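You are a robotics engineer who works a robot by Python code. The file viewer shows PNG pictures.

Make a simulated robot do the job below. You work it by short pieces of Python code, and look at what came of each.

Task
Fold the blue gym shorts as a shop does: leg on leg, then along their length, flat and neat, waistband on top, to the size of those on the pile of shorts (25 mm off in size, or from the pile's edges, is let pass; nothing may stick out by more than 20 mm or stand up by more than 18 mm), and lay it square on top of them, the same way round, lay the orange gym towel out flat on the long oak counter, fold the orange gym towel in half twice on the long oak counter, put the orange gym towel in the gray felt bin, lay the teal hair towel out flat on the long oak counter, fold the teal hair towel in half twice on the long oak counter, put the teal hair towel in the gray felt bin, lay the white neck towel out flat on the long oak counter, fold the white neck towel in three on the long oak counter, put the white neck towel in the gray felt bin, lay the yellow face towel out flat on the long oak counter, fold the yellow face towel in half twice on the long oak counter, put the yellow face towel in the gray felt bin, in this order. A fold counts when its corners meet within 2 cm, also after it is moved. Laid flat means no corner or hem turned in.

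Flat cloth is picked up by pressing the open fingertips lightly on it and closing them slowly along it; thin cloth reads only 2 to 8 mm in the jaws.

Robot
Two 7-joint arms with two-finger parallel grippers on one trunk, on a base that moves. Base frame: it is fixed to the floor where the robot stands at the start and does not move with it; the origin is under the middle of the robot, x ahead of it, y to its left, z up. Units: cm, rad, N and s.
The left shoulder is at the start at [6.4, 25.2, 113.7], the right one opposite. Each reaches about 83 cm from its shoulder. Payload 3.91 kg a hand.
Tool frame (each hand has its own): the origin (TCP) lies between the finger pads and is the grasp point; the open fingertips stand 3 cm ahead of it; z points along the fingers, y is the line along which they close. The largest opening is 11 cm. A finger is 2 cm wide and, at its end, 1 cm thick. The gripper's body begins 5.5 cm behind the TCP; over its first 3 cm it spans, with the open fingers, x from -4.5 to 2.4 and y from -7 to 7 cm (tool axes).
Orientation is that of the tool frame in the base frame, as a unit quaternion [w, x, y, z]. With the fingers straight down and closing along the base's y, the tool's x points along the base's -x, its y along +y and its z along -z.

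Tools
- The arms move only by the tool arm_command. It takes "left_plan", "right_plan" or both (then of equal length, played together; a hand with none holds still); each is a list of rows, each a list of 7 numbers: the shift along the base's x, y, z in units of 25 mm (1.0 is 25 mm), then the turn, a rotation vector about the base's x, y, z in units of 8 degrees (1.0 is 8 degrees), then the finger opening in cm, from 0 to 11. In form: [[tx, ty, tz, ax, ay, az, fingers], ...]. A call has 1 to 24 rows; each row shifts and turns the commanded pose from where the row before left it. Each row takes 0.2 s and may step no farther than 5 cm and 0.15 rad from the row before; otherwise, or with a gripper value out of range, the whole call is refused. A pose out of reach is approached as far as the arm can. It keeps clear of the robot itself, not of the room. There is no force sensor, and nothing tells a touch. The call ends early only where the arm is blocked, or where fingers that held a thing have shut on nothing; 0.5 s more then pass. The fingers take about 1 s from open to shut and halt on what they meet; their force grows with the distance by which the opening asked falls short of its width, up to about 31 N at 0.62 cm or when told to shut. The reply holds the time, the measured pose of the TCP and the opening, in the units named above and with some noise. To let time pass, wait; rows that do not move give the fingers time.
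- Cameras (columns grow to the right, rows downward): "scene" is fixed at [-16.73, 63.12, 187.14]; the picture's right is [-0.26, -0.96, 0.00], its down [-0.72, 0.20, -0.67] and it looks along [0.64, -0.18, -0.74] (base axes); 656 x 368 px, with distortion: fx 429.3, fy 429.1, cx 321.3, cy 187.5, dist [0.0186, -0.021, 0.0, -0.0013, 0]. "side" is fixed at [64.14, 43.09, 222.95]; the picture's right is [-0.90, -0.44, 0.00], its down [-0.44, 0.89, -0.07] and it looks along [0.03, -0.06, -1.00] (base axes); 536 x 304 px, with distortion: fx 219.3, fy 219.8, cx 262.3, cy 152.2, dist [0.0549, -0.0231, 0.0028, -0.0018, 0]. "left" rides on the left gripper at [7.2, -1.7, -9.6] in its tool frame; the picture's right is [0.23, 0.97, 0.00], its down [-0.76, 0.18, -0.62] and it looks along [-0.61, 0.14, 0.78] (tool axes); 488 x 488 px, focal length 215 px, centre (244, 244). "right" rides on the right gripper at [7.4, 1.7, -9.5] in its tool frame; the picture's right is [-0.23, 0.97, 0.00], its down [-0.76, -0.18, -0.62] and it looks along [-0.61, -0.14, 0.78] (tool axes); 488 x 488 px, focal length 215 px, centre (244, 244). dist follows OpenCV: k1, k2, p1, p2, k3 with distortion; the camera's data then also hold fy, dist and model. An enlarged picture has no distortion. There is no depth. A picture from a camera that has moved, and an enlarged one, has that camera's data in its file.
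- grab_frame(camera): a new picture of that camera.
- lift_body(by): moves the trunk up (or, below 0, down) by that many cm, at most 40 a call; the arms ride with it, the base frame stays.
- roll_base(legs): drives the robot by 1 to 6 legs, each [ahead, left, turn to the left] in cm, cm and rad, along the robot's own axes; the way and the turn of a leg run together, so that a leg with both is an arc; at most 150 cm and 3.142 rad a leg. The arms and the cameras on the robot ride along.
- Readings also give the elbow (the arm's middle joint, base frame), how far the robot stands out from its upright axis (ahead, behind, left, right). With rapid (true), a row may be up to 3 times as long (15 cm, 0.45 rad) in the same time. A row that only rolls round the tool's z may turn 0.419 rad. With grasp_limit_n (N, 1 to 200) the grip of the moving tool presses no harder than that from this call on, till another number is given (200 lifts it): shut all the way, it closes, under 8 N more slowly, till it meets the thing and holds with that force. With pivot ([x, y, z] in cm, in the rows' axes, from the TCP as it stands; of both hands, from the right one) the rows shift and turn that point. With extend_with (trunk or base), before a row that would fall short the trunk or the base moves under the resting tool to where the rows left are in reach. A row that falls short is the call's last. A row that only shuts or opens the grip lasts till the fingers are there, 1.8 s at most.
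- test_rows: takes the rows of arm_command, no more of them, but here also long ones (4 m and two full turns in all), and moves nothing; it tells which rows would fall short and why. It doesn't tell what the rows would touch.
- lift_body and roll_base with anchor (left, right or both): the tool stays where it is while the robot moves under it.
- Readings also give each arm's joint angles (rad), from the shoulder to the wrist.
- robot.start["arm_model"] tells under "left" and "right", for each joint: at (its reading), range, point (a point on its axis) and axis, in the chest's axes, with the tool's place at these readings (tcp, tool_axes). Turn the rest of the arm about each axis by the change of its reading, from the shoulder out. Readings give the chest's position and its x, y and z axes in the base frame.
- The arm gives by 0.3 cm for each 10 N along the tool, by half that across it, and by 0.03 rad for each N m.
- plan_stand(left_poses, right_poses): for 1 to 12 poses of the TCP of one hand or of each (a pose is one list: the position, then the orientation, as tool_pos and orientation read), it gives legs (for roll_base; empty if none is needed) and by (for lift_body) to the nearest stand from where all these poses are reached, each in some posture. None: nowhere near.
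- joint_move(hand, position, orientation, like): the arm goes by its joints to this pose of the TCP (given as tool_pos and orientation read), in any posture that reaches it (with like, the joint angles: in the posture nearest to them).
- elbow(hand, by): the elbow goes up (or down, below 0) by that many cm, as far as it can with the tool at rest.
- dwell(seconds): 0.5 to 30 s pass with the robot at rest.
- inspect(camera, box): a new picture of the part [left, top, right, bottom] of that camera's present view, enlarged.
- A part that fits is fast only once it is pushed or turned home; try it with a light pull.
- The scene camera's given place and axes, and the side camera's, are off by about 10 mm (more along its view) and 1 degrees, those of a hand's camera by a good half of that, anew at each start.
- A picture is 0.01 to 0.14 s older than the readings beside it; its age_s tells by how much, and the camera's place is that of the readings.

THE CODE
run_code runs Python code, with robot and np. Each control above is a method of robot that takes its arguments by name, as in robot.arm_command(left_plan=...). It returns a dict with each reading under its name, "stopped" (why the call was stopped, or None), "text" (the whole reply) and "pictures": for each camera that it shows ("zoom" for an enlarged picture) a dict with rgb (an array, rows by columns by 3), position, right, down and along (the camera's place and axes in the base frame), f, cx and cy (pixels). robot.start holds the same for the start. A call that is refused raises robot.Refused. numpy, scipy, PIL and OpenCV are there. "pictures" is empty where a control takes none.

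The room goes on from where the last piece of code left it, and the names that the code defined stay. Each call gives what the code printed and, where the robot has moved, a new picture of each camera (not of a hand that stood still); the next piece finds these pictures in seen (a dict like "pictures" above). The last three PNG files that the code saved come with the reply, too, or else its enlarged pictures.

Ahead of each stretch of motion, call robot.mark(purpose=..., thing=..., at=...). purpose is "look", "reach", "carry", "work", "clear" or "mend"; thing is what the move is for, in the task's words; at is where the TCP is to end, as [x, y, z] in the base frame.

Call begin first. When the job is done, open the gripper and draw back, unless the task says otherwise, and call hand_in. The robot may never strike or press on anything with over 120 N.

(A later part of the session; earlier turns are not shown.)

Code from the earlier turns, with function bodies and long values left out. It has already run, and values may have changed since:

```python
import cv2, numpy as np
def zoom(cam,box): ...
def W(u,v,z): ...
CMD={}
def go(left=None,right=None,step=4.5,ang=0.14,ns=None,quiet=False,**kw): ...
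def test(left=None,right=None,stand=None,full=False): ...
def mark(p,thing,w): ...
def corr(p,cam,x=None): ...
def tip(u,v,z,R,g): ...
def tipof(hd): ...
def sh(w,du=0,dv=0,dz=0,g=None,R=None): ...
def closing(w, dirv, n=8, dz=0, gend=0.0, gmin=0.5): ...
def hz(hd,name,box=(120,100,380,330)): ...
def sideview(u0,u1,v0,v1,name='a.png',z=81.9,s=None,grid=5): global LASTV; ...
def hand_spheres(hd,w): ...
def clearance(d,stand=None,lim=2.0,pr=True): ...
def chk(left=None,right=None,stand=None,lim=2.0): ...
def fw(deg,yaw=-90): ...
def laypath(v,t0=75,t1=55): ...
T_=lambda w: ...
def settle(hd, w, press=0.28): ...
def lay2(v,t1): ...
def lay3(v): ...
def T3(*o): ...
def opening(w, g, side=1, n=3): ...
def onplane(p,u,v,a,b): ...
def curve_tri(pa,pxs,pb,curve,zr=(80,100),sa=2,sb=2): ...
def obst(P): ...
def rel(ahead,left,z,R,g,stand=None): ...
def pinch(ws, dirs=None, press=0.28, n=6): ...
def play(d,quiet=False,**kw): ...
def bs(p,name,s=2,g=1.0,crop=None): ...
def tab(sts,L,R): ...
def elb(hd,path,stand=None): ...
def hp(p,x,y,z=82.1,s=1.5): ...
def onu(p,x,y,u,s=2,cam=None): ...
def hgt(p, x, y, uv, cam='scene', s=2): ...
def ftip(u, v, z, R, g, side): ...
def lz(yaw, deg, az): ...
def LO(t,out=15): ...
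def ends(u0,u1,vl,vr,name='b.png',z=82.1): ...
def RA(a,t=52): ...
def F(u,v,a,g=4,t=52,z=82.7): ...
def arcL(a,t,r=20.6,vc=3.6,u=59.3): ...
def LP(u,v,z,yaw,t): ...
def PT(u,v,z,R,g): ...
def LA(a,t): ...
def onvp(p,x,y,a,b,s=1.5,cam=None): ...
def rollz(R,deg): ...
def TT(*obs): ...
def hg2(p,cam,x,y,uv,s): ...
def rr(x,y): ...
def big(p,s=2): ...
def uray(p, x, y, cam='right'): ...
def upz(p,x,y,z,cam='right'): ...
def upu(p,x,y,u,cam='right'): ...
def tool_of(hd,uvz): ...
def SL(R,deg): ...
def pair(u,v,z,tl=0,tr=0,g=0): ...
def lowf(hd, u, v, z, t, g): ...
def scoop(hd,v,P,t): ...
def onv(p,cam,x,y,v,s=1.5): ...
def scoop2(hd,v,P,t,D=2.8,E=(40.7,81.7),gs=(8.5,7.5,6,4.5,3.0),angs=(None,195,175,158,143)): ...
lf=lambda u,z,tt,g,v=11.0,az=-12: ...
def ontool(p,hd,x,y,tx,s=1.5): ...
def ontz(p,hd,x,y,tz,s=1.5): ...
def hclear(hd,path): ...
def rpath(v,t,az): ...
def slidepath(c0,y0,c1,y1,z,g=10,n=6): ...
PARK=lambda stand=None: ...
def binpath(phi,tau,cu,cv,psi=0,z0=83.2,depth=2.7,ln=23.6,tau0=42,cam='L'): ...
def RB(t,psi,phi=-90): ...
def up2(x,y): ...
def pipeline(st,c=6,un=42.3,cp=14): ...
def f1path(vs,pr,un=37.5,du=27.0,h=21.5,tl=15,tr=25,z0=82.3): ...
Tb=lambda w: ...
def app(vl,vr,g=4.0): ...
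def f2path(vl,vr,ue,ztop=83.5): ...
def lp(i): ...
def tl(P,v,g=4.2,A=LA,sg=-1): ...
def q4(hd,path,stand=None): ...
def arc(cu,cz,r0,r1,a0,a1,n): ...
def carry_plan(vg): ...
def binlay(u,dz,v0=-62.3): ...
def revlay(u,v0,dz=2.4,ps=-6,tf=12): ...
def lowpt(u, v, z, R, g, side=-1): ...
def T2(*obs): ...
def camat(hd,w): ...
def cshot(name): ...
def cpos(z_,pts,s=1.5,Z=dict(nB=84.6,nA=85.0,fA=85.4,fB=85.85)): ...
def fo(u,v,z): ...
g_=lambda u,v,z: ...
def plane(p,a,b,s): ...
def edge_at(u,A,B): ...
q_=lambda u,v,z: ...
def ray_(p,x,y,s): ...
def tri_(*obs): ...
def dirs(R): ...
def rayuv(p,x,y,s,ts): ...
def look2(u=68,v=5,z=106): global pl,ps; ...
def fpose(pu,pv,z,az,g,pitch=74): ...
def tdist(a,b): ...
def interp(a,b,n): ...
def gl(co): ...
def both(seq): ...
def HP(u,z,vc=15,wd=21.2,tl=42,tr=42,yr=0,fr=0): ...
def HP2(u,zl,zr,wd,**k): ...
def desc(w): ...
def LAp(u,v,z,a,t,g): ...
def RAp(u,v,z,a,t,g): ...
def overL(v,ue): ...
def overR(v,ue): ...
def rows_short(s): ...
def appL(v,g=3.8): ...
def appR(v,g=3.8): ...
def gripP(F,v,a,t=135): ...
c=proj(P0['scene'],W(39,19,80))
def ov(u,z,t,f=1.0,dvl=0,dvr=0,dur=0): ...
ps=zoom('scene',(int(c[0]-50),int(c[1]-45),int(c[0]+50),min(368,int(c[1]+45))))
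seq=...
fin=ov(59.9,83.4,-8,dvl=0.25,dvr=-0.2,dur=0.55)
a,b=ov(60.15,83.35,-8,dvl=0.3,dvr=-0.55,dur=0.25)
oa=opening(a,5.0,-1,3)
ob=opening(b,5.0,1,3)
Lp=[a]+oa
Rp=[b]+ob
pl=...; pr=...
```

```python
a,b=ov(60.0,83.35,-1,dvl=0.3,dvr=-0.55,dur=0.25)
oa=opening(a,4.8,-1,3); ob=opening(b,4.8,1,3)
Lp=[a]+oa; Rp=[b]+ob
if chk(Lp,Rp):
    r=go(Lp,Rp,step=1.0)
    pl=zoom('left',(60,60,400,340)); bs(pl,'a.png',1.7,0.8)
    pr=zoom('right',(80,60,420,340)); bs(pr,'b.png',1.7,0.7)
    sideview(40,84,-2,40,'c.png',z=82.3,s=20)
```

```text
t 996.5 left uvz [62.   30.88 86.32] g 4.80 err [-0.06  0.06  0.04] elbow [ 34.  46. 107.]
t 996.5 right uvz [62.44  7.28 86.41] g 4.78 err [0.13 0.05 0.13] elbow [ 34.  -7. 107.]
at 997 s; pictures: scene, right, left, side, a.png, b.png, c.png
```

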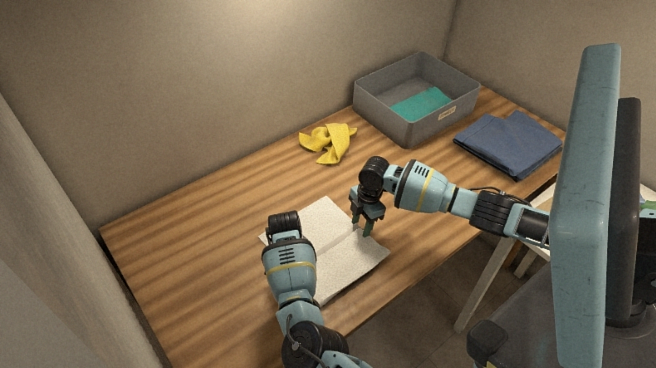

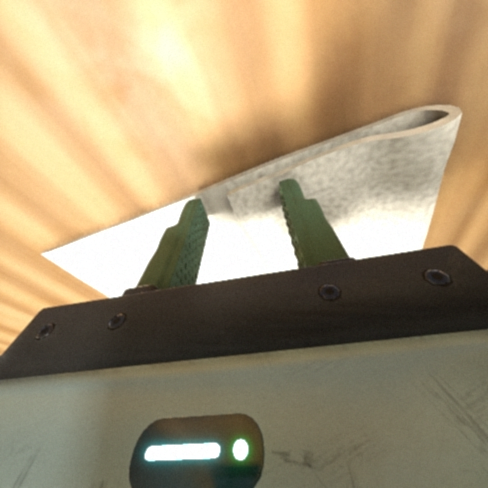

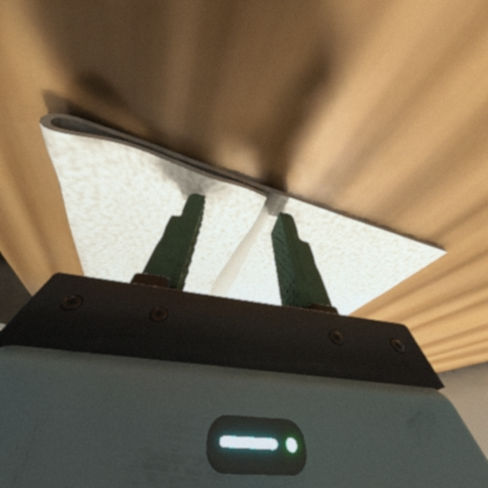

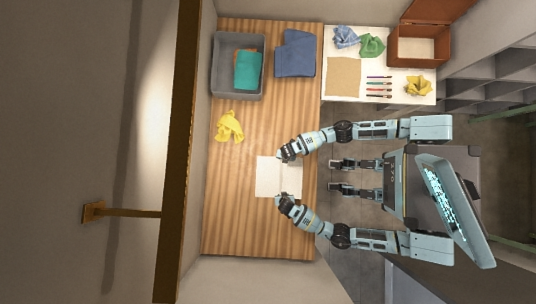

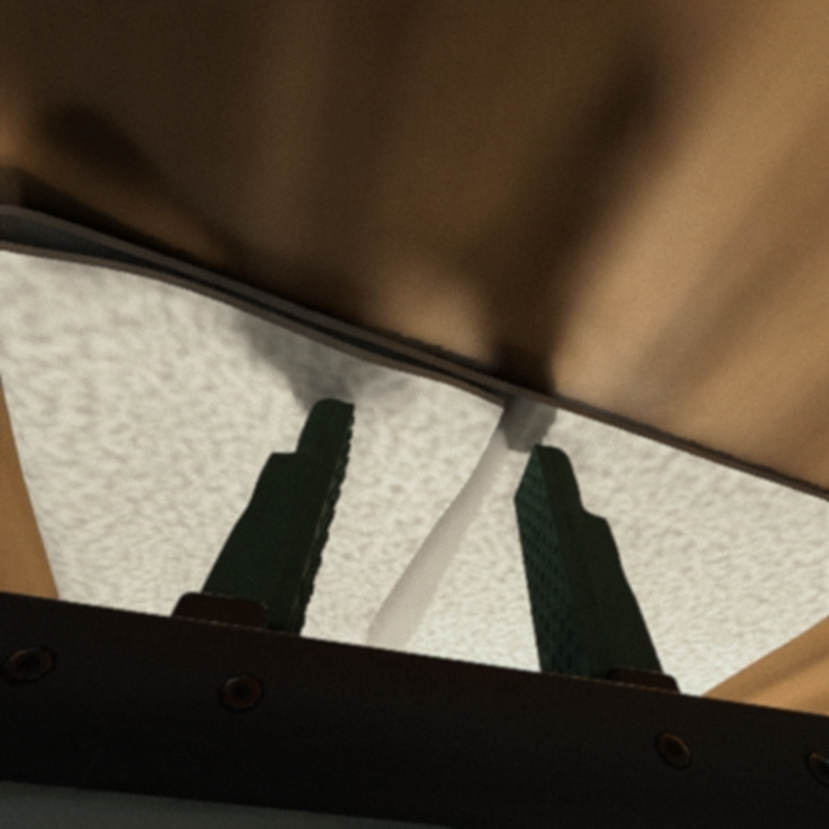

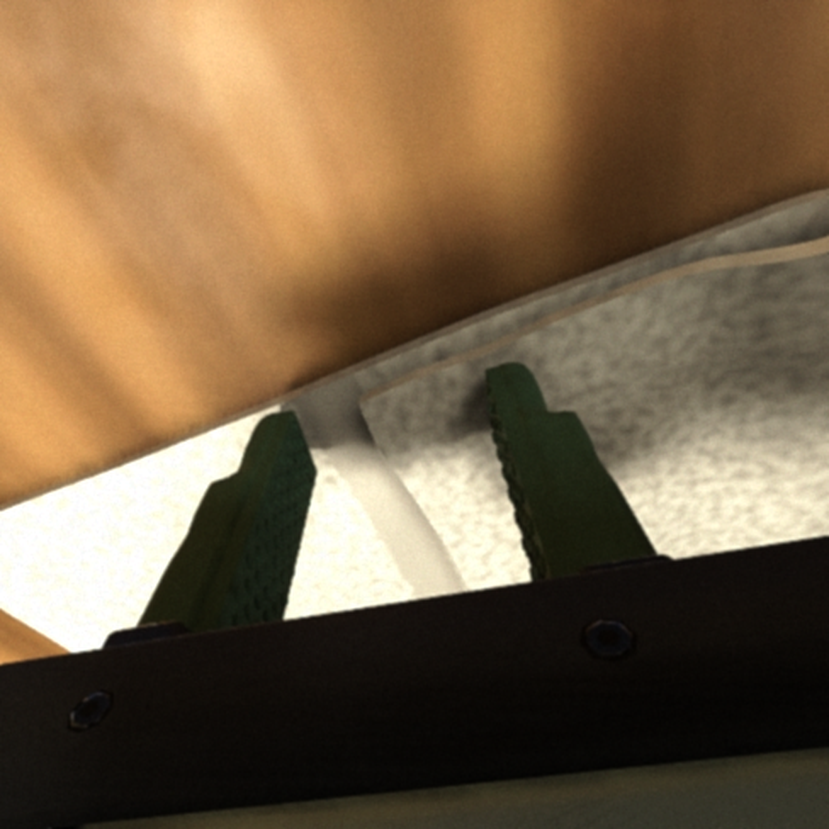

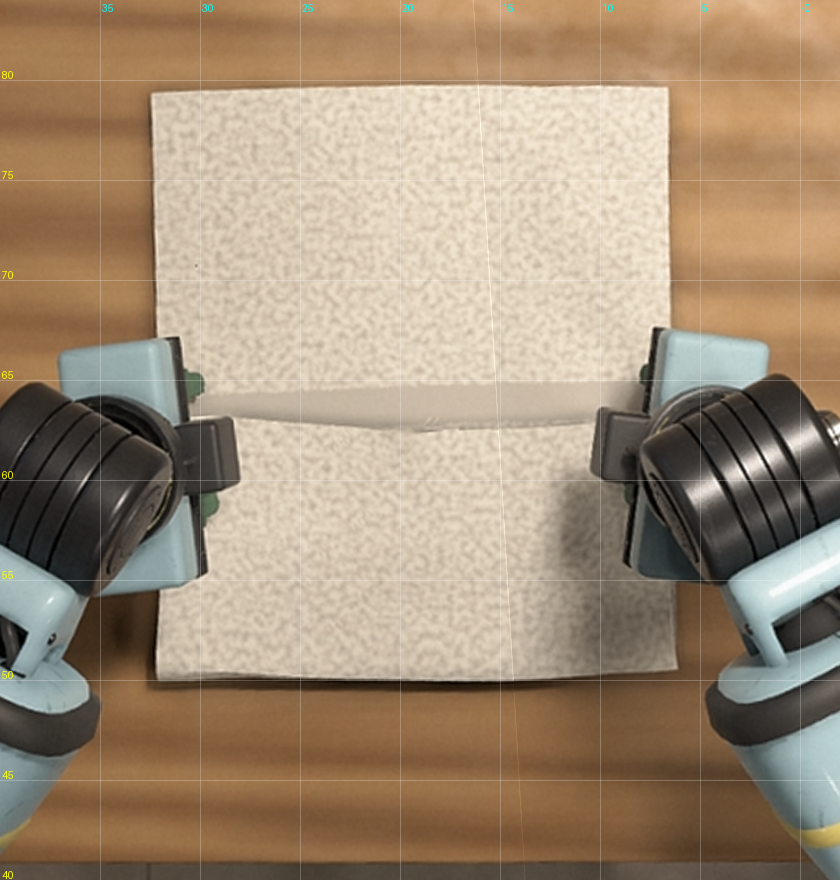

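```python
gg=7.4
Lp=[LAp(61.9,29.6,84.6,0,-1,5.5),LAp(61.0,27.5,84.3,0,-2.3,gg),LAp(60.9,27.3,82.8,0,-2.3,gg),LAp(60.9,27.3,81.9,0,-2.3,gg)]
Rp=[RAp(62.2,8.8,84.6,0,-1,5.5),RAp(61.3,11.2,84.3,0,-2.3,gg),RAp(61.2,11.4,82.8,0,-2.3,gg),RAp(61.2,11.4,81.95,0,-2.3,gg)]
if chk(Lp,Rp):
    mark('work','white neck towel',Lp[-1])
    r=go(Lp,Rp,step=2.5)
    pl=zoom('left',(60,60,400,340)); bs(pl,'a.png',1.7,0.8)
    pr=zoom('right',(80,60,420,340)); bs(pr,'b.png',1.7,0.7)
```

```text
t 998.1 left uvz [60.87 27.28 85.14] g 7.39 err [-0.15 -0.02  0.24] elbow [ 35.  42. 108.]
t 998.1 right uvz [61.37 11.42 85.33] g 7.37 err [0.05 0.02 0.38] elbow [ 34.  -2. 109.]
at 998 s; pictures: scene, right, left, side, a.png, b.png
```

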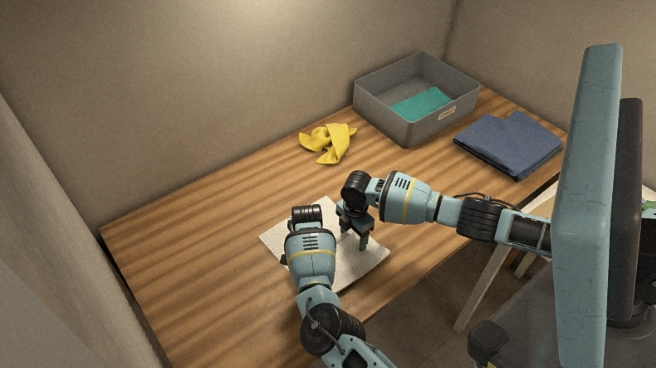

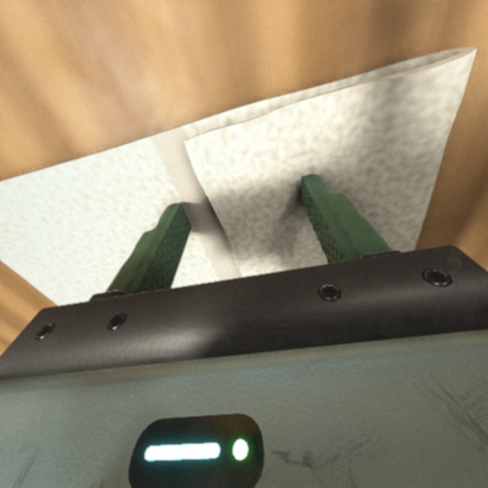

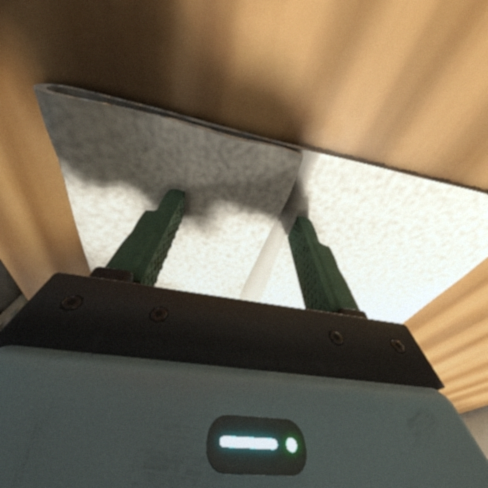

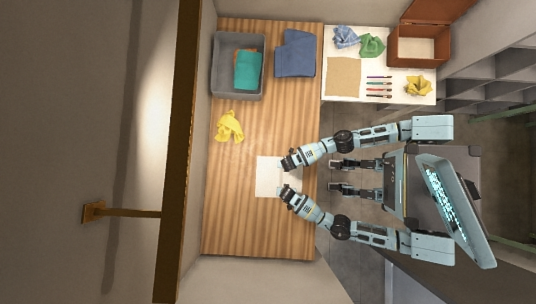

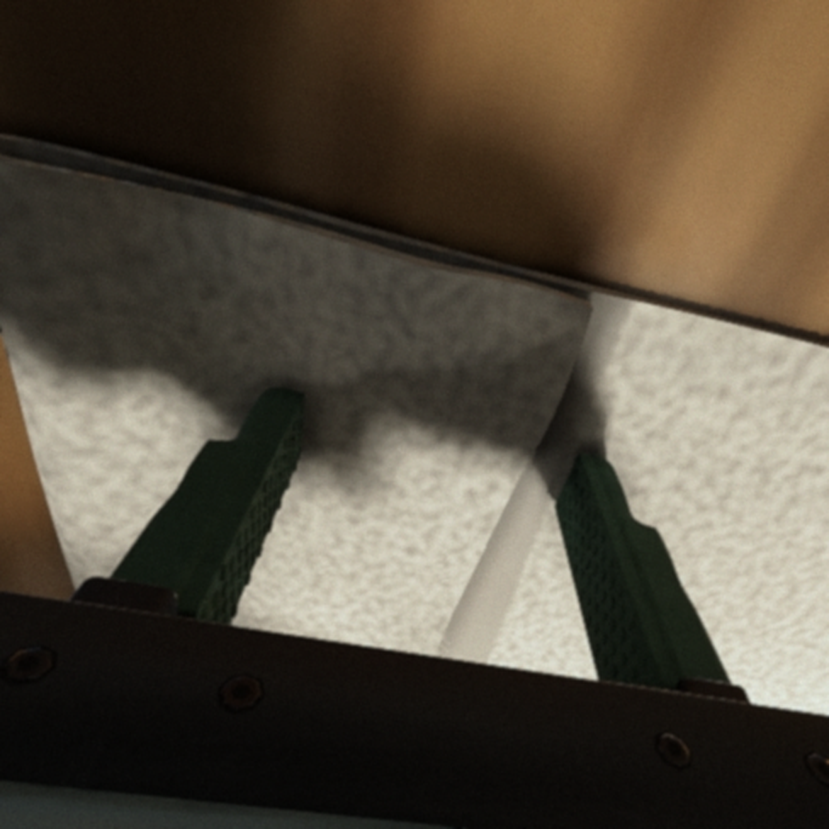

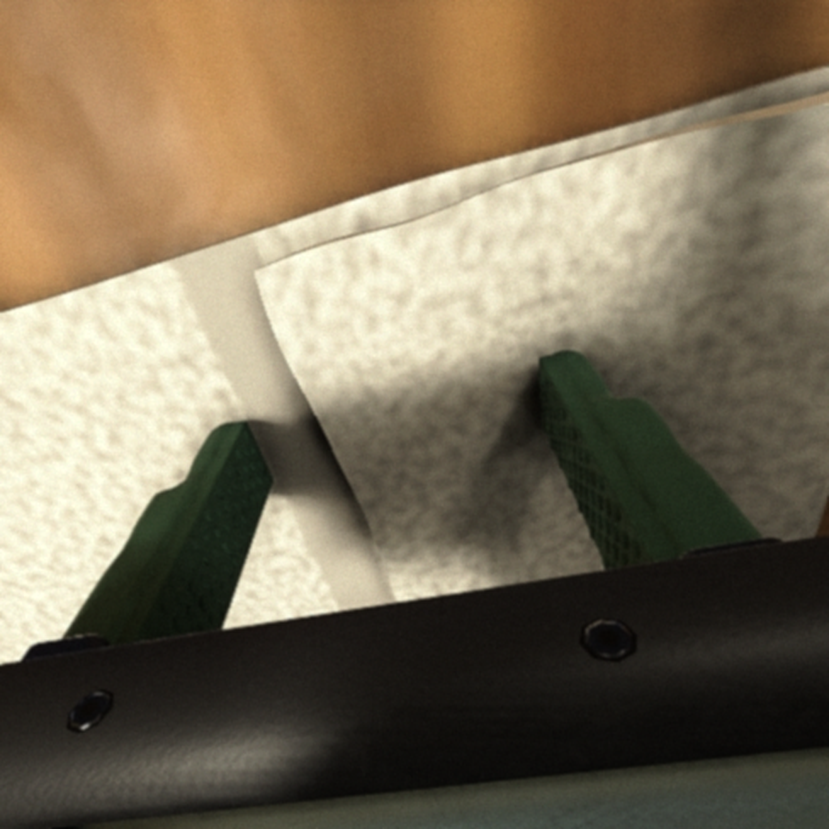

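```python
Lp=[LAp(60.5,27.3,81.92,0,-2.3,gg),LAp(46.5,27.2,81.92,0,-2.3,gg),LAp(46.5,27.2,83.6,0,0,gg),LAp(42.5,27.8,87,-2,10,5)]
Rp=[RAp(60.8,11.4,82.08,0,-2.3,gg),RAp(46.4,11.3,82.08,0,-2.3,gg),RAp(46.4,11.3,83.6,0,0,gg),RAp(42.5,10.8,87,2,10,5)]
if chk(Lp,Rp):
    r=go(Lp,Rp,step=2.0)
    sideview(30,72,-2,40,'c.png',z=82.3,s=20)
    pl=zoom('left',(60,40,440,340)); bs(pl,'a.png',1.7,0.8)
    pr=zoom('right',(40,40,420,340)); bs(pr,'b.png',1.7,0.7)
```

```text
t 1001.3 left uvz [41.92 27.82 90.06] g 4.99 err [-0.06  0.    0.11] elbow [ 27.  56. 101.]
t 1001.3 right uvz [42.05 10.83 90.16] g 5.05 err [0.07 0.05 0.21] elbow [ 29. -18. 101.]
at 1002 s; pictures: scene, right, left, side, c.png, a.png, b.png
```

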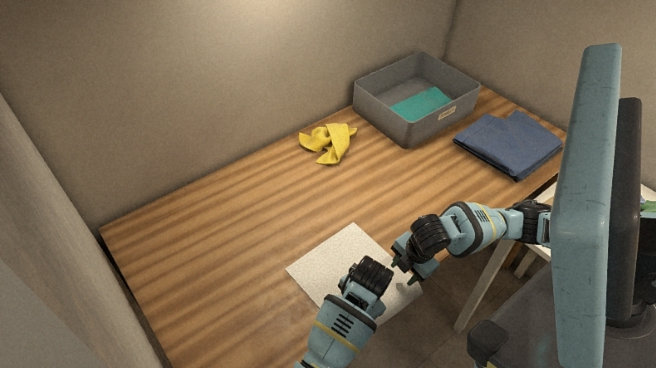

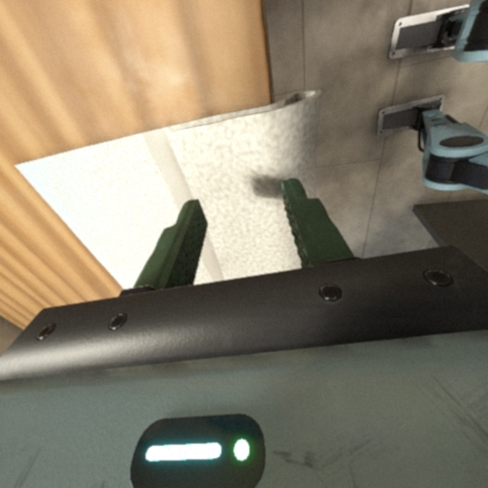

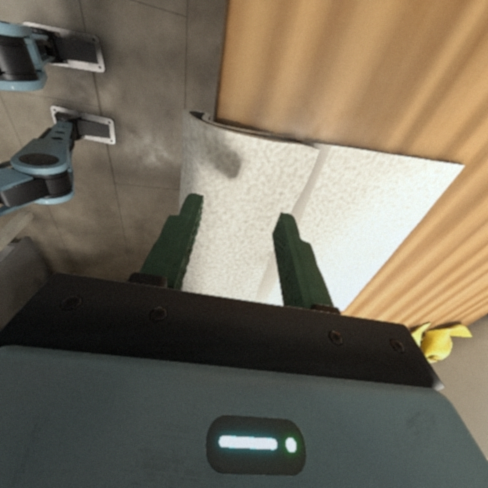

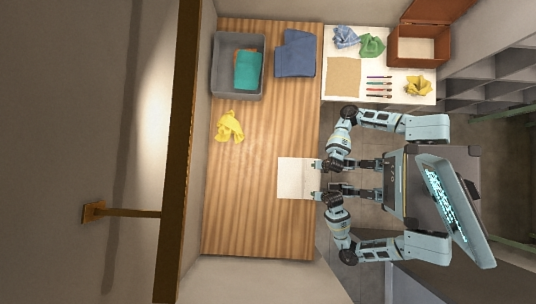

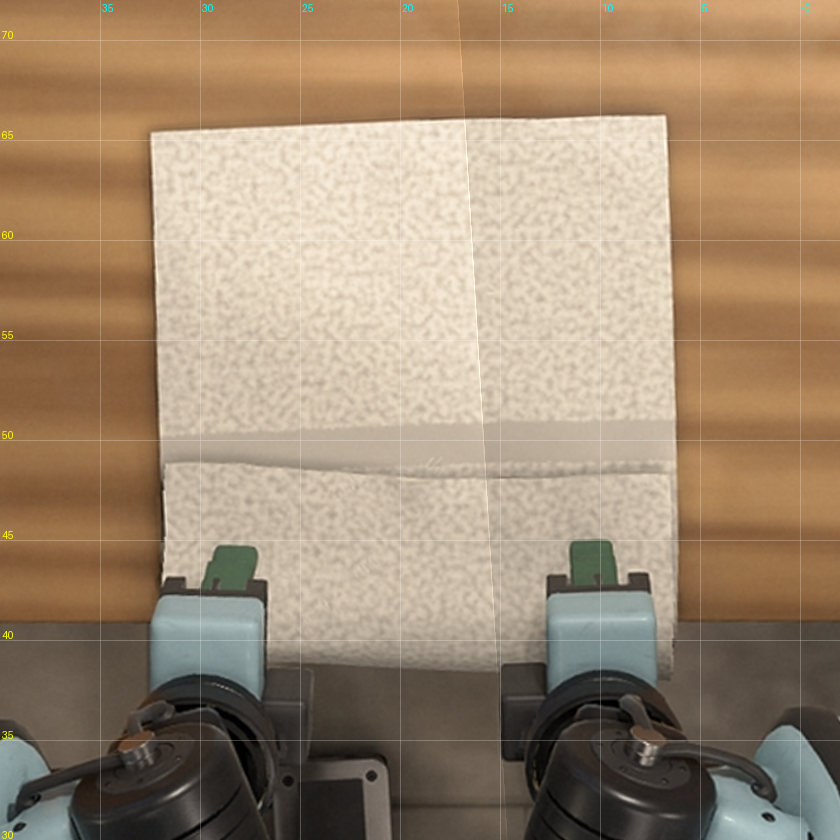

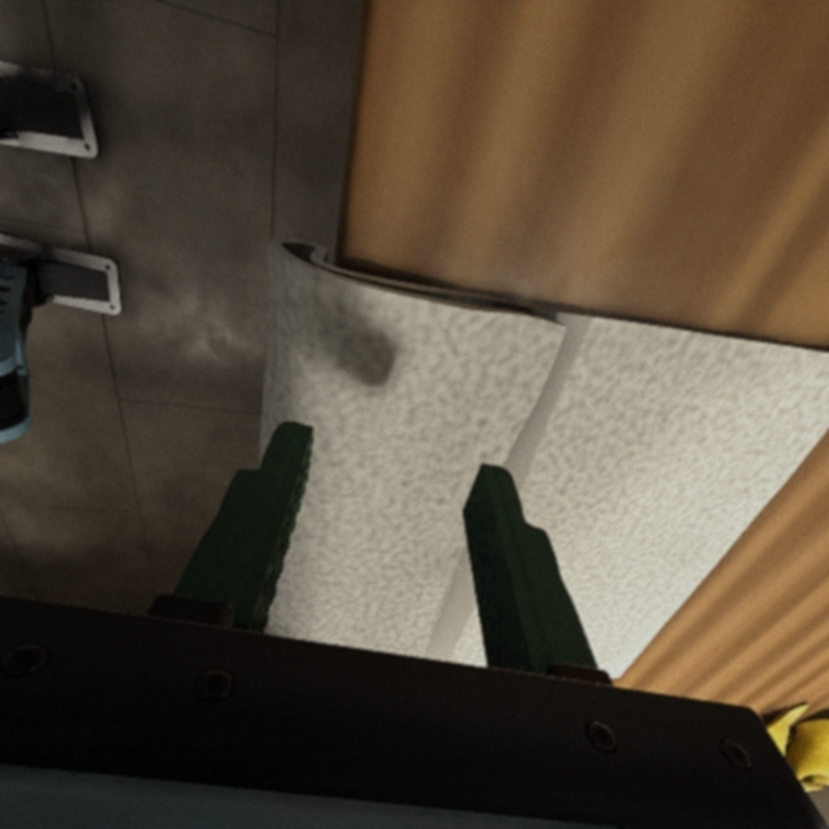

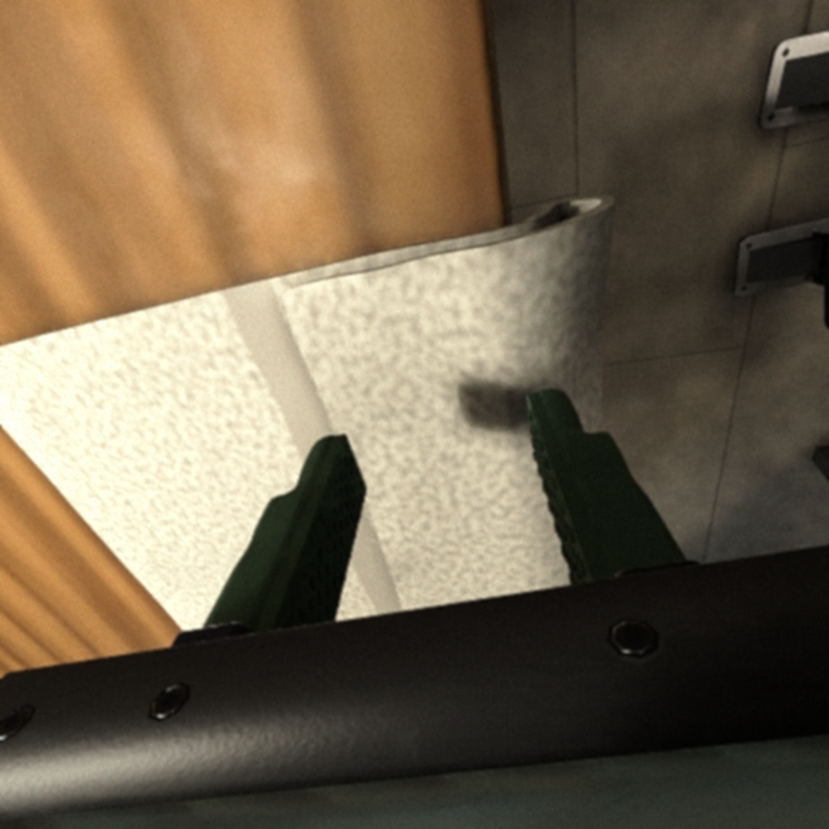

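```python
print('corner',hp(corr(pr,'right'),285,287,82.45,1.7),'stripe',hp(corr(pr,'right'),270,280,82.05,1.7),hp(corr(pr,'right'),222,290,82.05,1.7))
Rp=[RAp(47.5,8.6,85.0,0,-4,2.6),RAp(48.9,8.1,83.2,0,-7,1.9),RAp(48.9,8.1,82.15,0,-7,1.9)]
if chk(None,Rp):
    mark('mend','white neck towel',Rp[-1])
    r=go(None,Rp,step=2.5)
    pr=zoom('right',(170,110,320,260)); bs(pr,'b.png',1.7,0.7)
```

```text
corner [48.06544396  6.36827119] stripe [48.74096265  6.12634007] [50.71456227  6.12145829]
t 1003.1 right uvz [49.35  8.13 85.39] g 1.91 err [0.08 0.03 0.26] elbow [ 31. -15. 103.]
at 1003 s; pictures: scene, right, side, b.png
```

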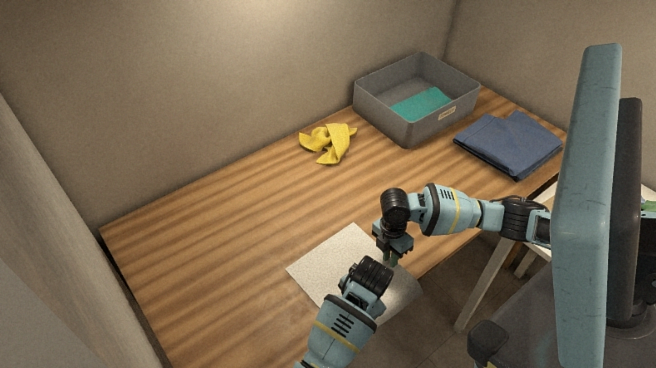

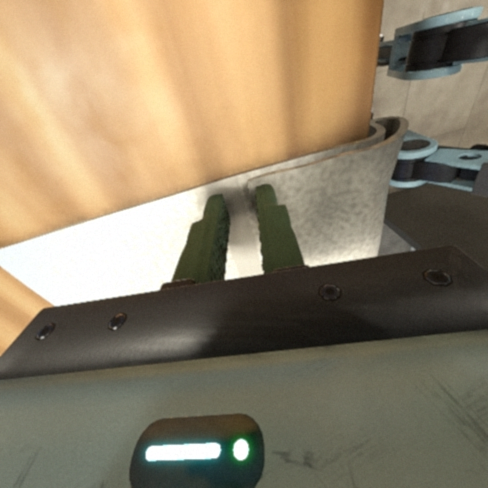

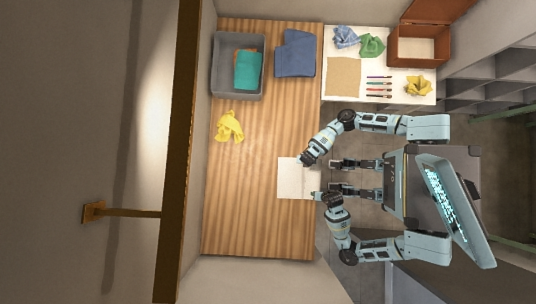

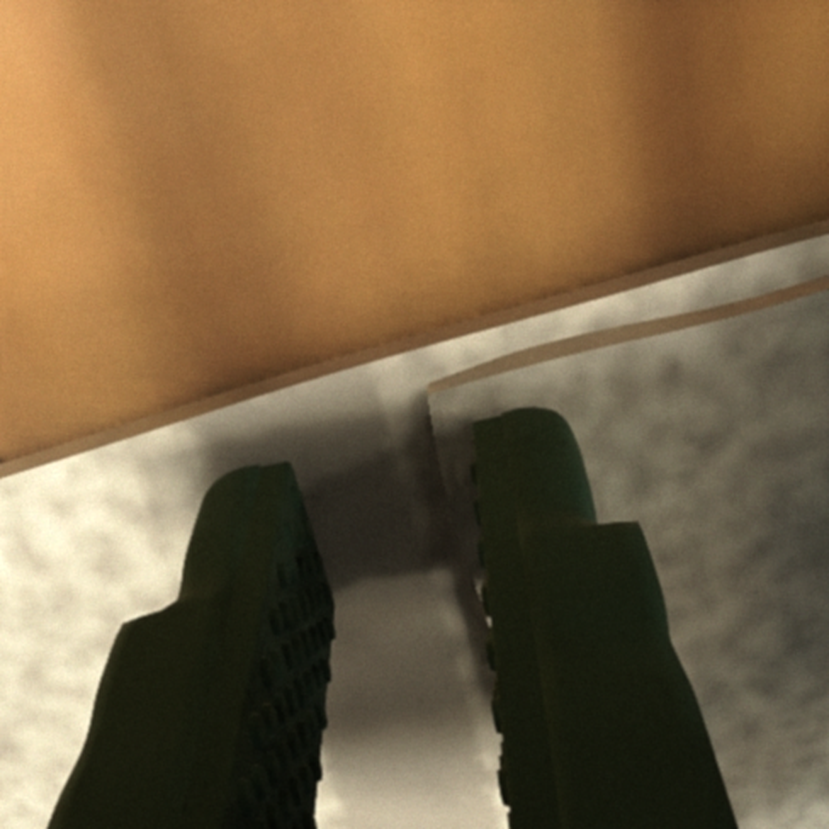

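```python
def pinpose(uf,v,zf,g,dh=0.38):
    t=-np.degrees(np.arcsin(dh/(g+0.35))); R=RA(0,t)
    yf=R[:,1] if dirs(R)['y'][0]>0 else -R[:,1]
    return [W(uf,v,zf)-3*R[:,2]-(g/2+0.35)*yf,R,g]
Rp=[pinpose(50.2,8.1,81.93,1.9),pinpose(50.2,8.05,81.93,1.5),pinpose(50.2,8.0,81.93,1.1),pinpose(50.2,7.95,81.93,0.7)]
print([desc(w)[:2] for w in Rp])
if chk(None,Rp):
    r=go(None,Rp,step=0.5,ang=0.05)
    pr=zoom('right',(170,110,320,260)); bs(pr,'b.png',1.7,0.7)
    pr2=zoom('right',(100,60,460,340)); bs(pr2,'a.png',1.7,0.7)
```

```text
[([48.9, 8.1, 82.1], -10), ([49.1, 8.0, 82.2], -12), ([49.3, 8.0, 82.2], -15), ([49.5, 8.0, 82.2], -21)]
t 1005.3 right uvz [50.61  8.02 85.34] g 0.73 err [-0.02  0.07  0.36] elbow [ 33. -10. 105.]
at 1005 s; pictures: scene, right, side, b.png, a.png
```

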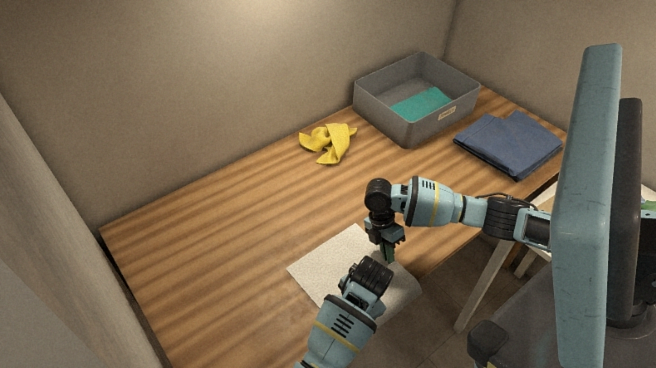

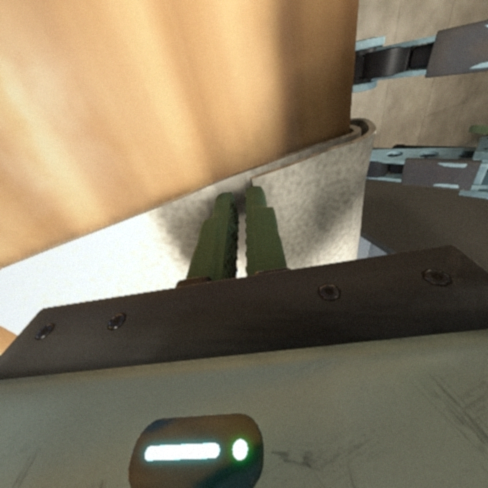

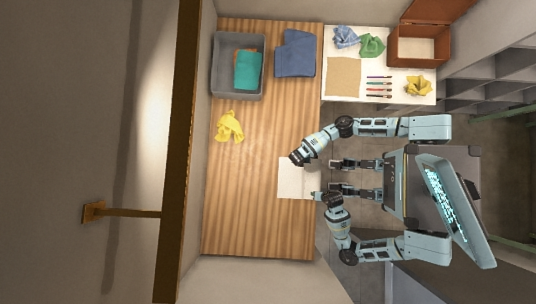

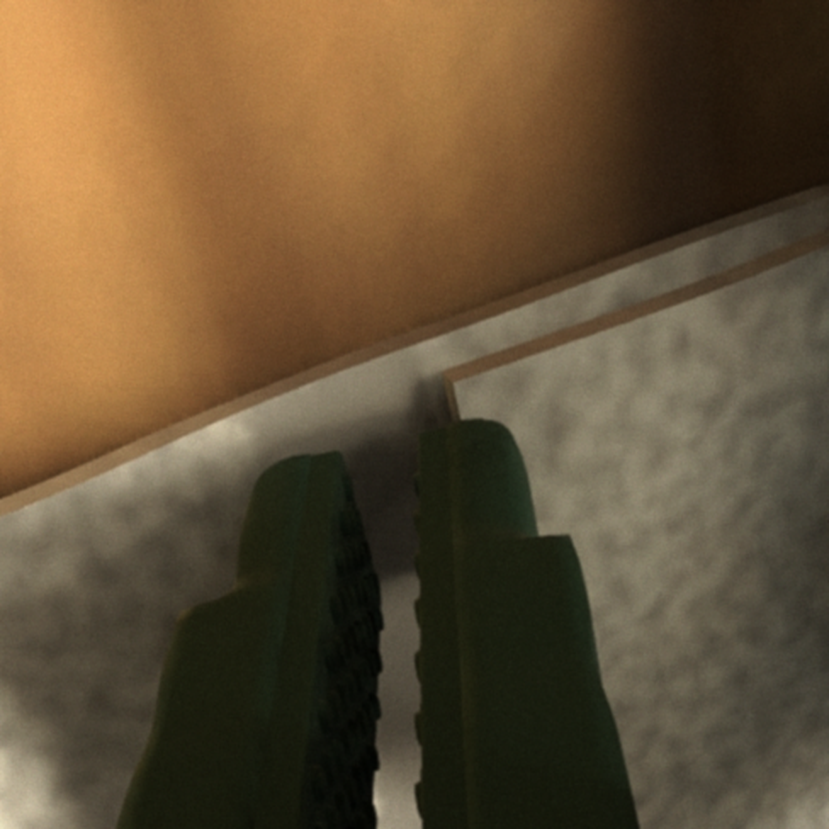

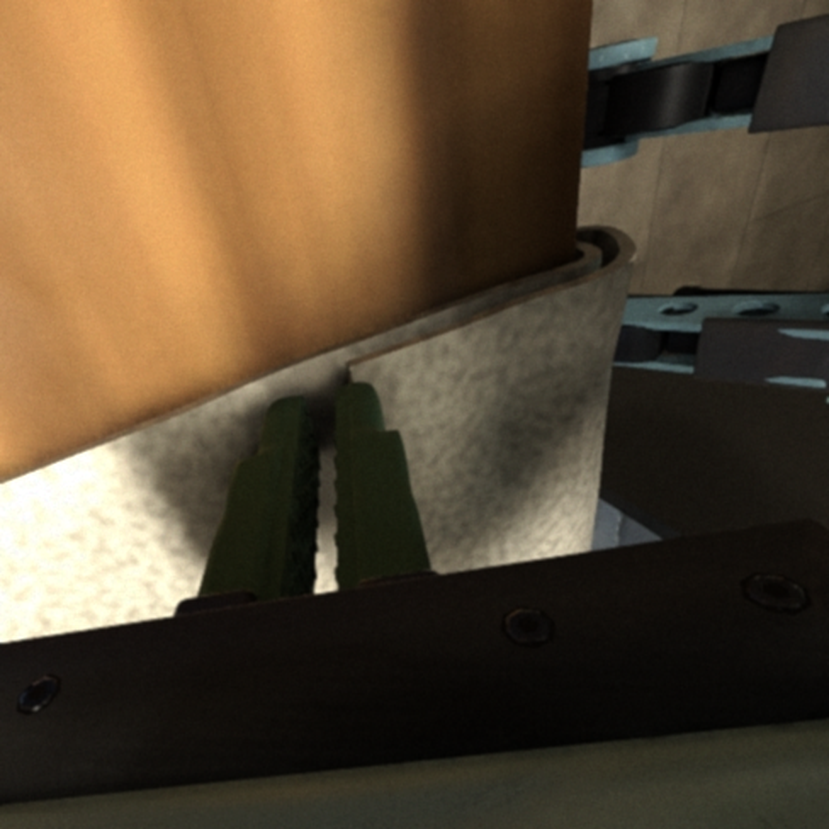

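```python
cr=corr(pr,'right')
print('corner',hp(cr,452,382,82.45,1.7),'stripe near',hp(cr,437,345,82.05,1.7),'far',hp(cr,245,422,82.05,1.7))
sideview(30,72,-2,40,'c.png',z=82.3,s=20)
```

```text
corner [48.50343271  6.25815503] stripe near [48.45225737  5.96819221] far [50.72206317  6.02328745]
at 1005 s; pictures: c.png
```

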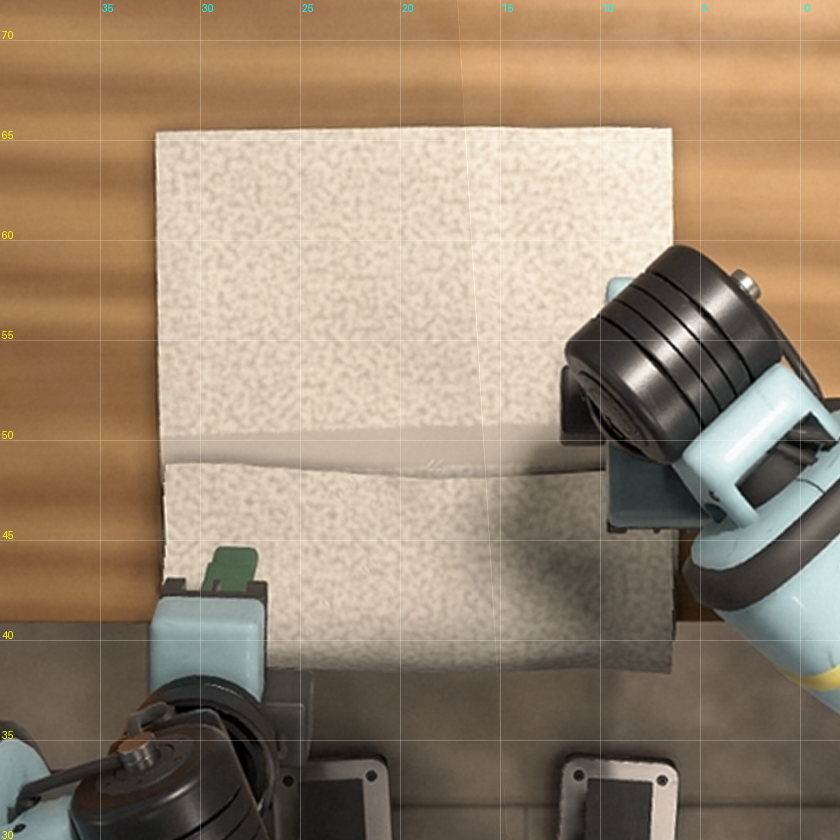

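```python
vl,vr=29.7,8.7
def appL(v,g=4.6): return [LAp(35.8,v,86,-4,35,g),LAp(34.2,v,82.5,-6,58,g),LAp(33.4,v,78.8,-10,88,g),LAp(34.4,v,75.4,-10,122,g),LAp(36.2,v,76.3,-10,132,g)]
def appR(v,g=4.6): return [RAp(35.8,v,86,4,35,g),RAp(34.2,v,82.5,6,58,g),RAp(33.4,v,78.8,10,88,g),RAp(34.4,v,75.4,10,122,g),RAp(36.2,v,76.3,10,132,g)]
Lp=[CMD['left'],LAp(40,28.6,87.3,-3,18,4.8)]+appL(vl)
Rp=[sh(CMD['right'],dz=1.6),RAp(42,8.5,87.3,2,12,3.5)]+appR(vr)
if chk(Lp,Rp):
    mark('reach','white neck towel',LAp(38.7,vl,80,-10,135,0))
    r=go(Lp,Rp,step=3.0)
    pl=zoom('left',(120,80,380,340)); bs(pl,'a.png',1.5,1.1)
    pr=zoom('right',(120,80,380,340)); bs(pr,'b.png',1.5,1.1)
    sideview(30,72,-2,40,'c.png',z=82.0,s=20)
```

```text
t 1010.5 left uvz [33.91 30.16 74.34] g 4.69 err [-0.1   0.07  0.05] elbow [13. 44. 90.]
t 1010.5 right uvz [34.01  8.31 74.42] g 4.57 err [ 0.   -0.    0.13] elbow [13. -5. 90.]
at 1010 s; pictures: scene, right, left, side, a.png, b.png, c.png
```

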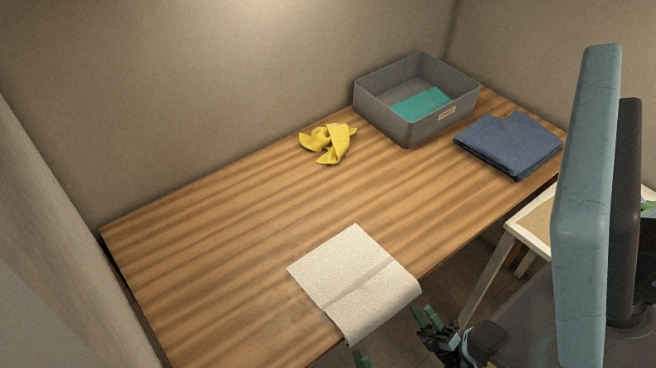

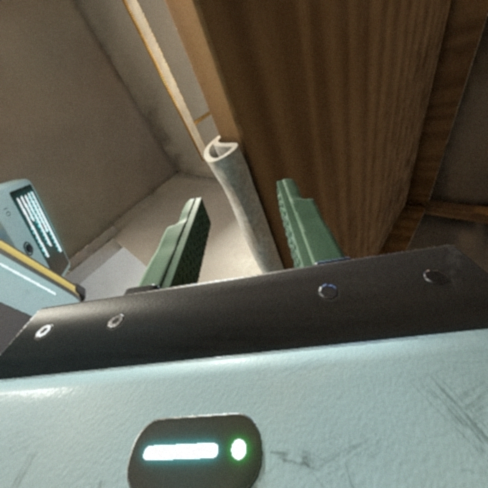

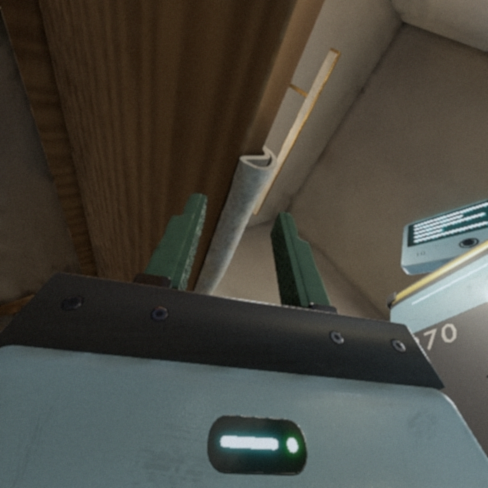

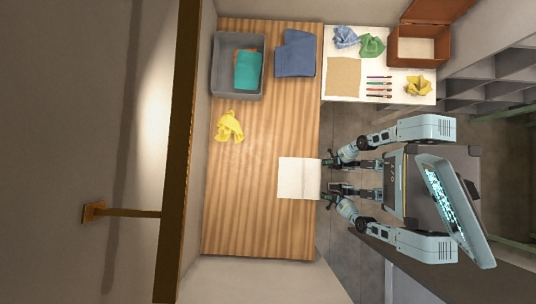

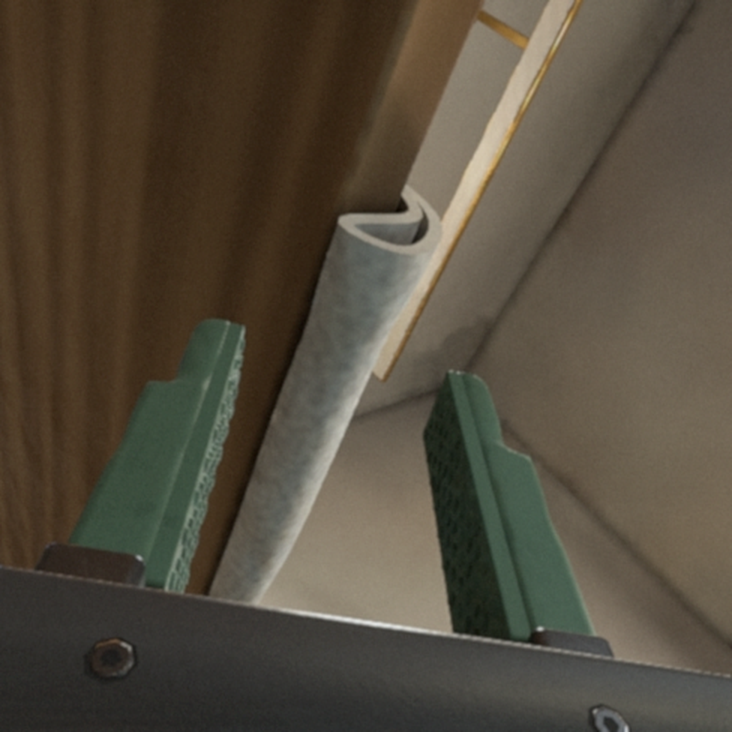

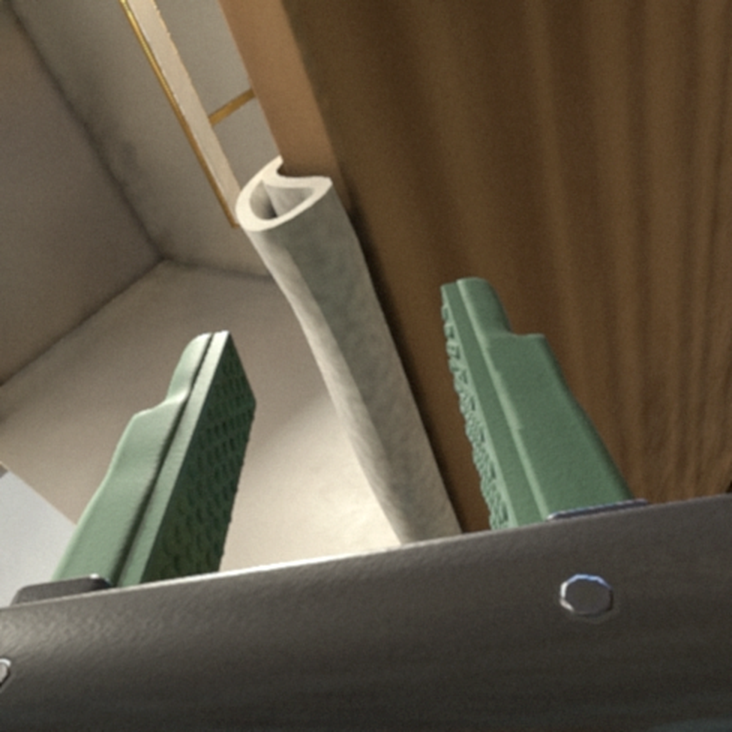

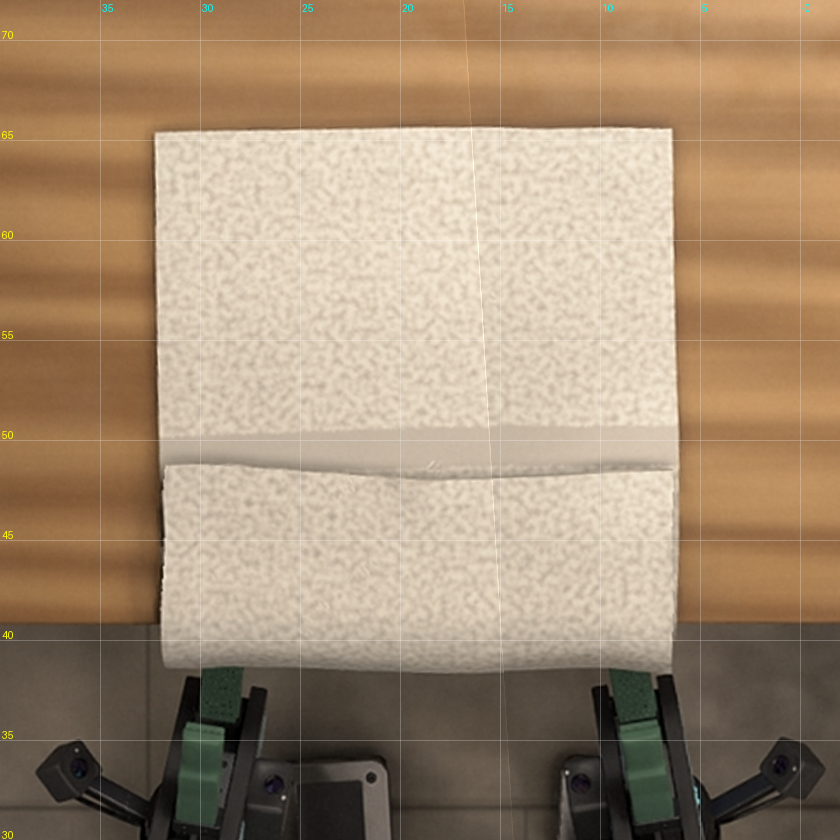

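```python
for vv in (31.9,31.5):
    print('L',vv,[np.round(onv(pl,'left',*px,vv,1.5)[[0,2]],1).tolist() for px in [(340,218),(375,243),(410,252),(440,228),(408,188),(400,205),(418,212)]])
for vv in (6.6,7.0):
    print('R',vv,[np.round(onv(pr,'right',*px,vv,1.5)[[0,2]],1).tolist() for px in [(330,183),(300,212),(258,230),(238,205),(278,160),(285,175)]])
```

```text
L 31.9 [[39.7, 77.9], [38.5, 78.2], [38.0, 79.0], [39.0, 81.3], [41.1, 81.9], [40.2, 80.7], [39.8, 81.1]]
L 31.5 [[40.3, 78.6], [39.1, 78.9], [38.5, 79.8], [39.5, 82.1], [41.8, 82.8], [40.8, 81.5], [40.4, 82.0]]
R 6.6 [[40.0, 79.3], [38.7, 79.1], [37.8, 79.9], [38.9, 81.9], [41.3, 82.6], [40.5, 81.5]]
R 7.0 [[40.8, 80.1], [39.3, 80.0], [38.4, 80.8], [39.6, 82.9], [42.2, 83.7], [41.2, 82.5]]
at 1010 s; pictures: none, as the robot has not moved
```

```python
def gripP(F,v,a,t=135): return [F(37.6,v,77.6,a,t-3,5.4),F(38.3,v,79.4,a,t,5.6),F(38.75,v,79.9,a,t,5.6),F(38.75,v,79.9,a,t,4.2),F(38.65,v,80.0,a,t,3.0),F(38.55,v,80.1,a,t,2.2)]
Lp,Rp=gripP(LAp,vl,-10),gripP(RAp,vr+0.3,10)
if chk(Lp,Rp):
    r=go(Lp,Rp,step=1.5)
    pl=zoom('left',(160,120,340,300)); bs(pl,'a.png',1.5,1.1)
    pr=zoom('right',(160,120,340,300)); bs(pr,'b.png',1.5,1.1)
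```

```text
t 1013.0 left uvz [36.36 30.1  78.01] g 2.21 err [-0.1   0.04  0.03] elbow [14. 47. 90.]
t 1013.0 right uvz [36.56  8.65 78.02] g 2.02 err [0.1  0.02 0.04] elbow [15. -9. 90.]
at 1013 s; pictures: scene, right, left, side, a.png, b.png
```

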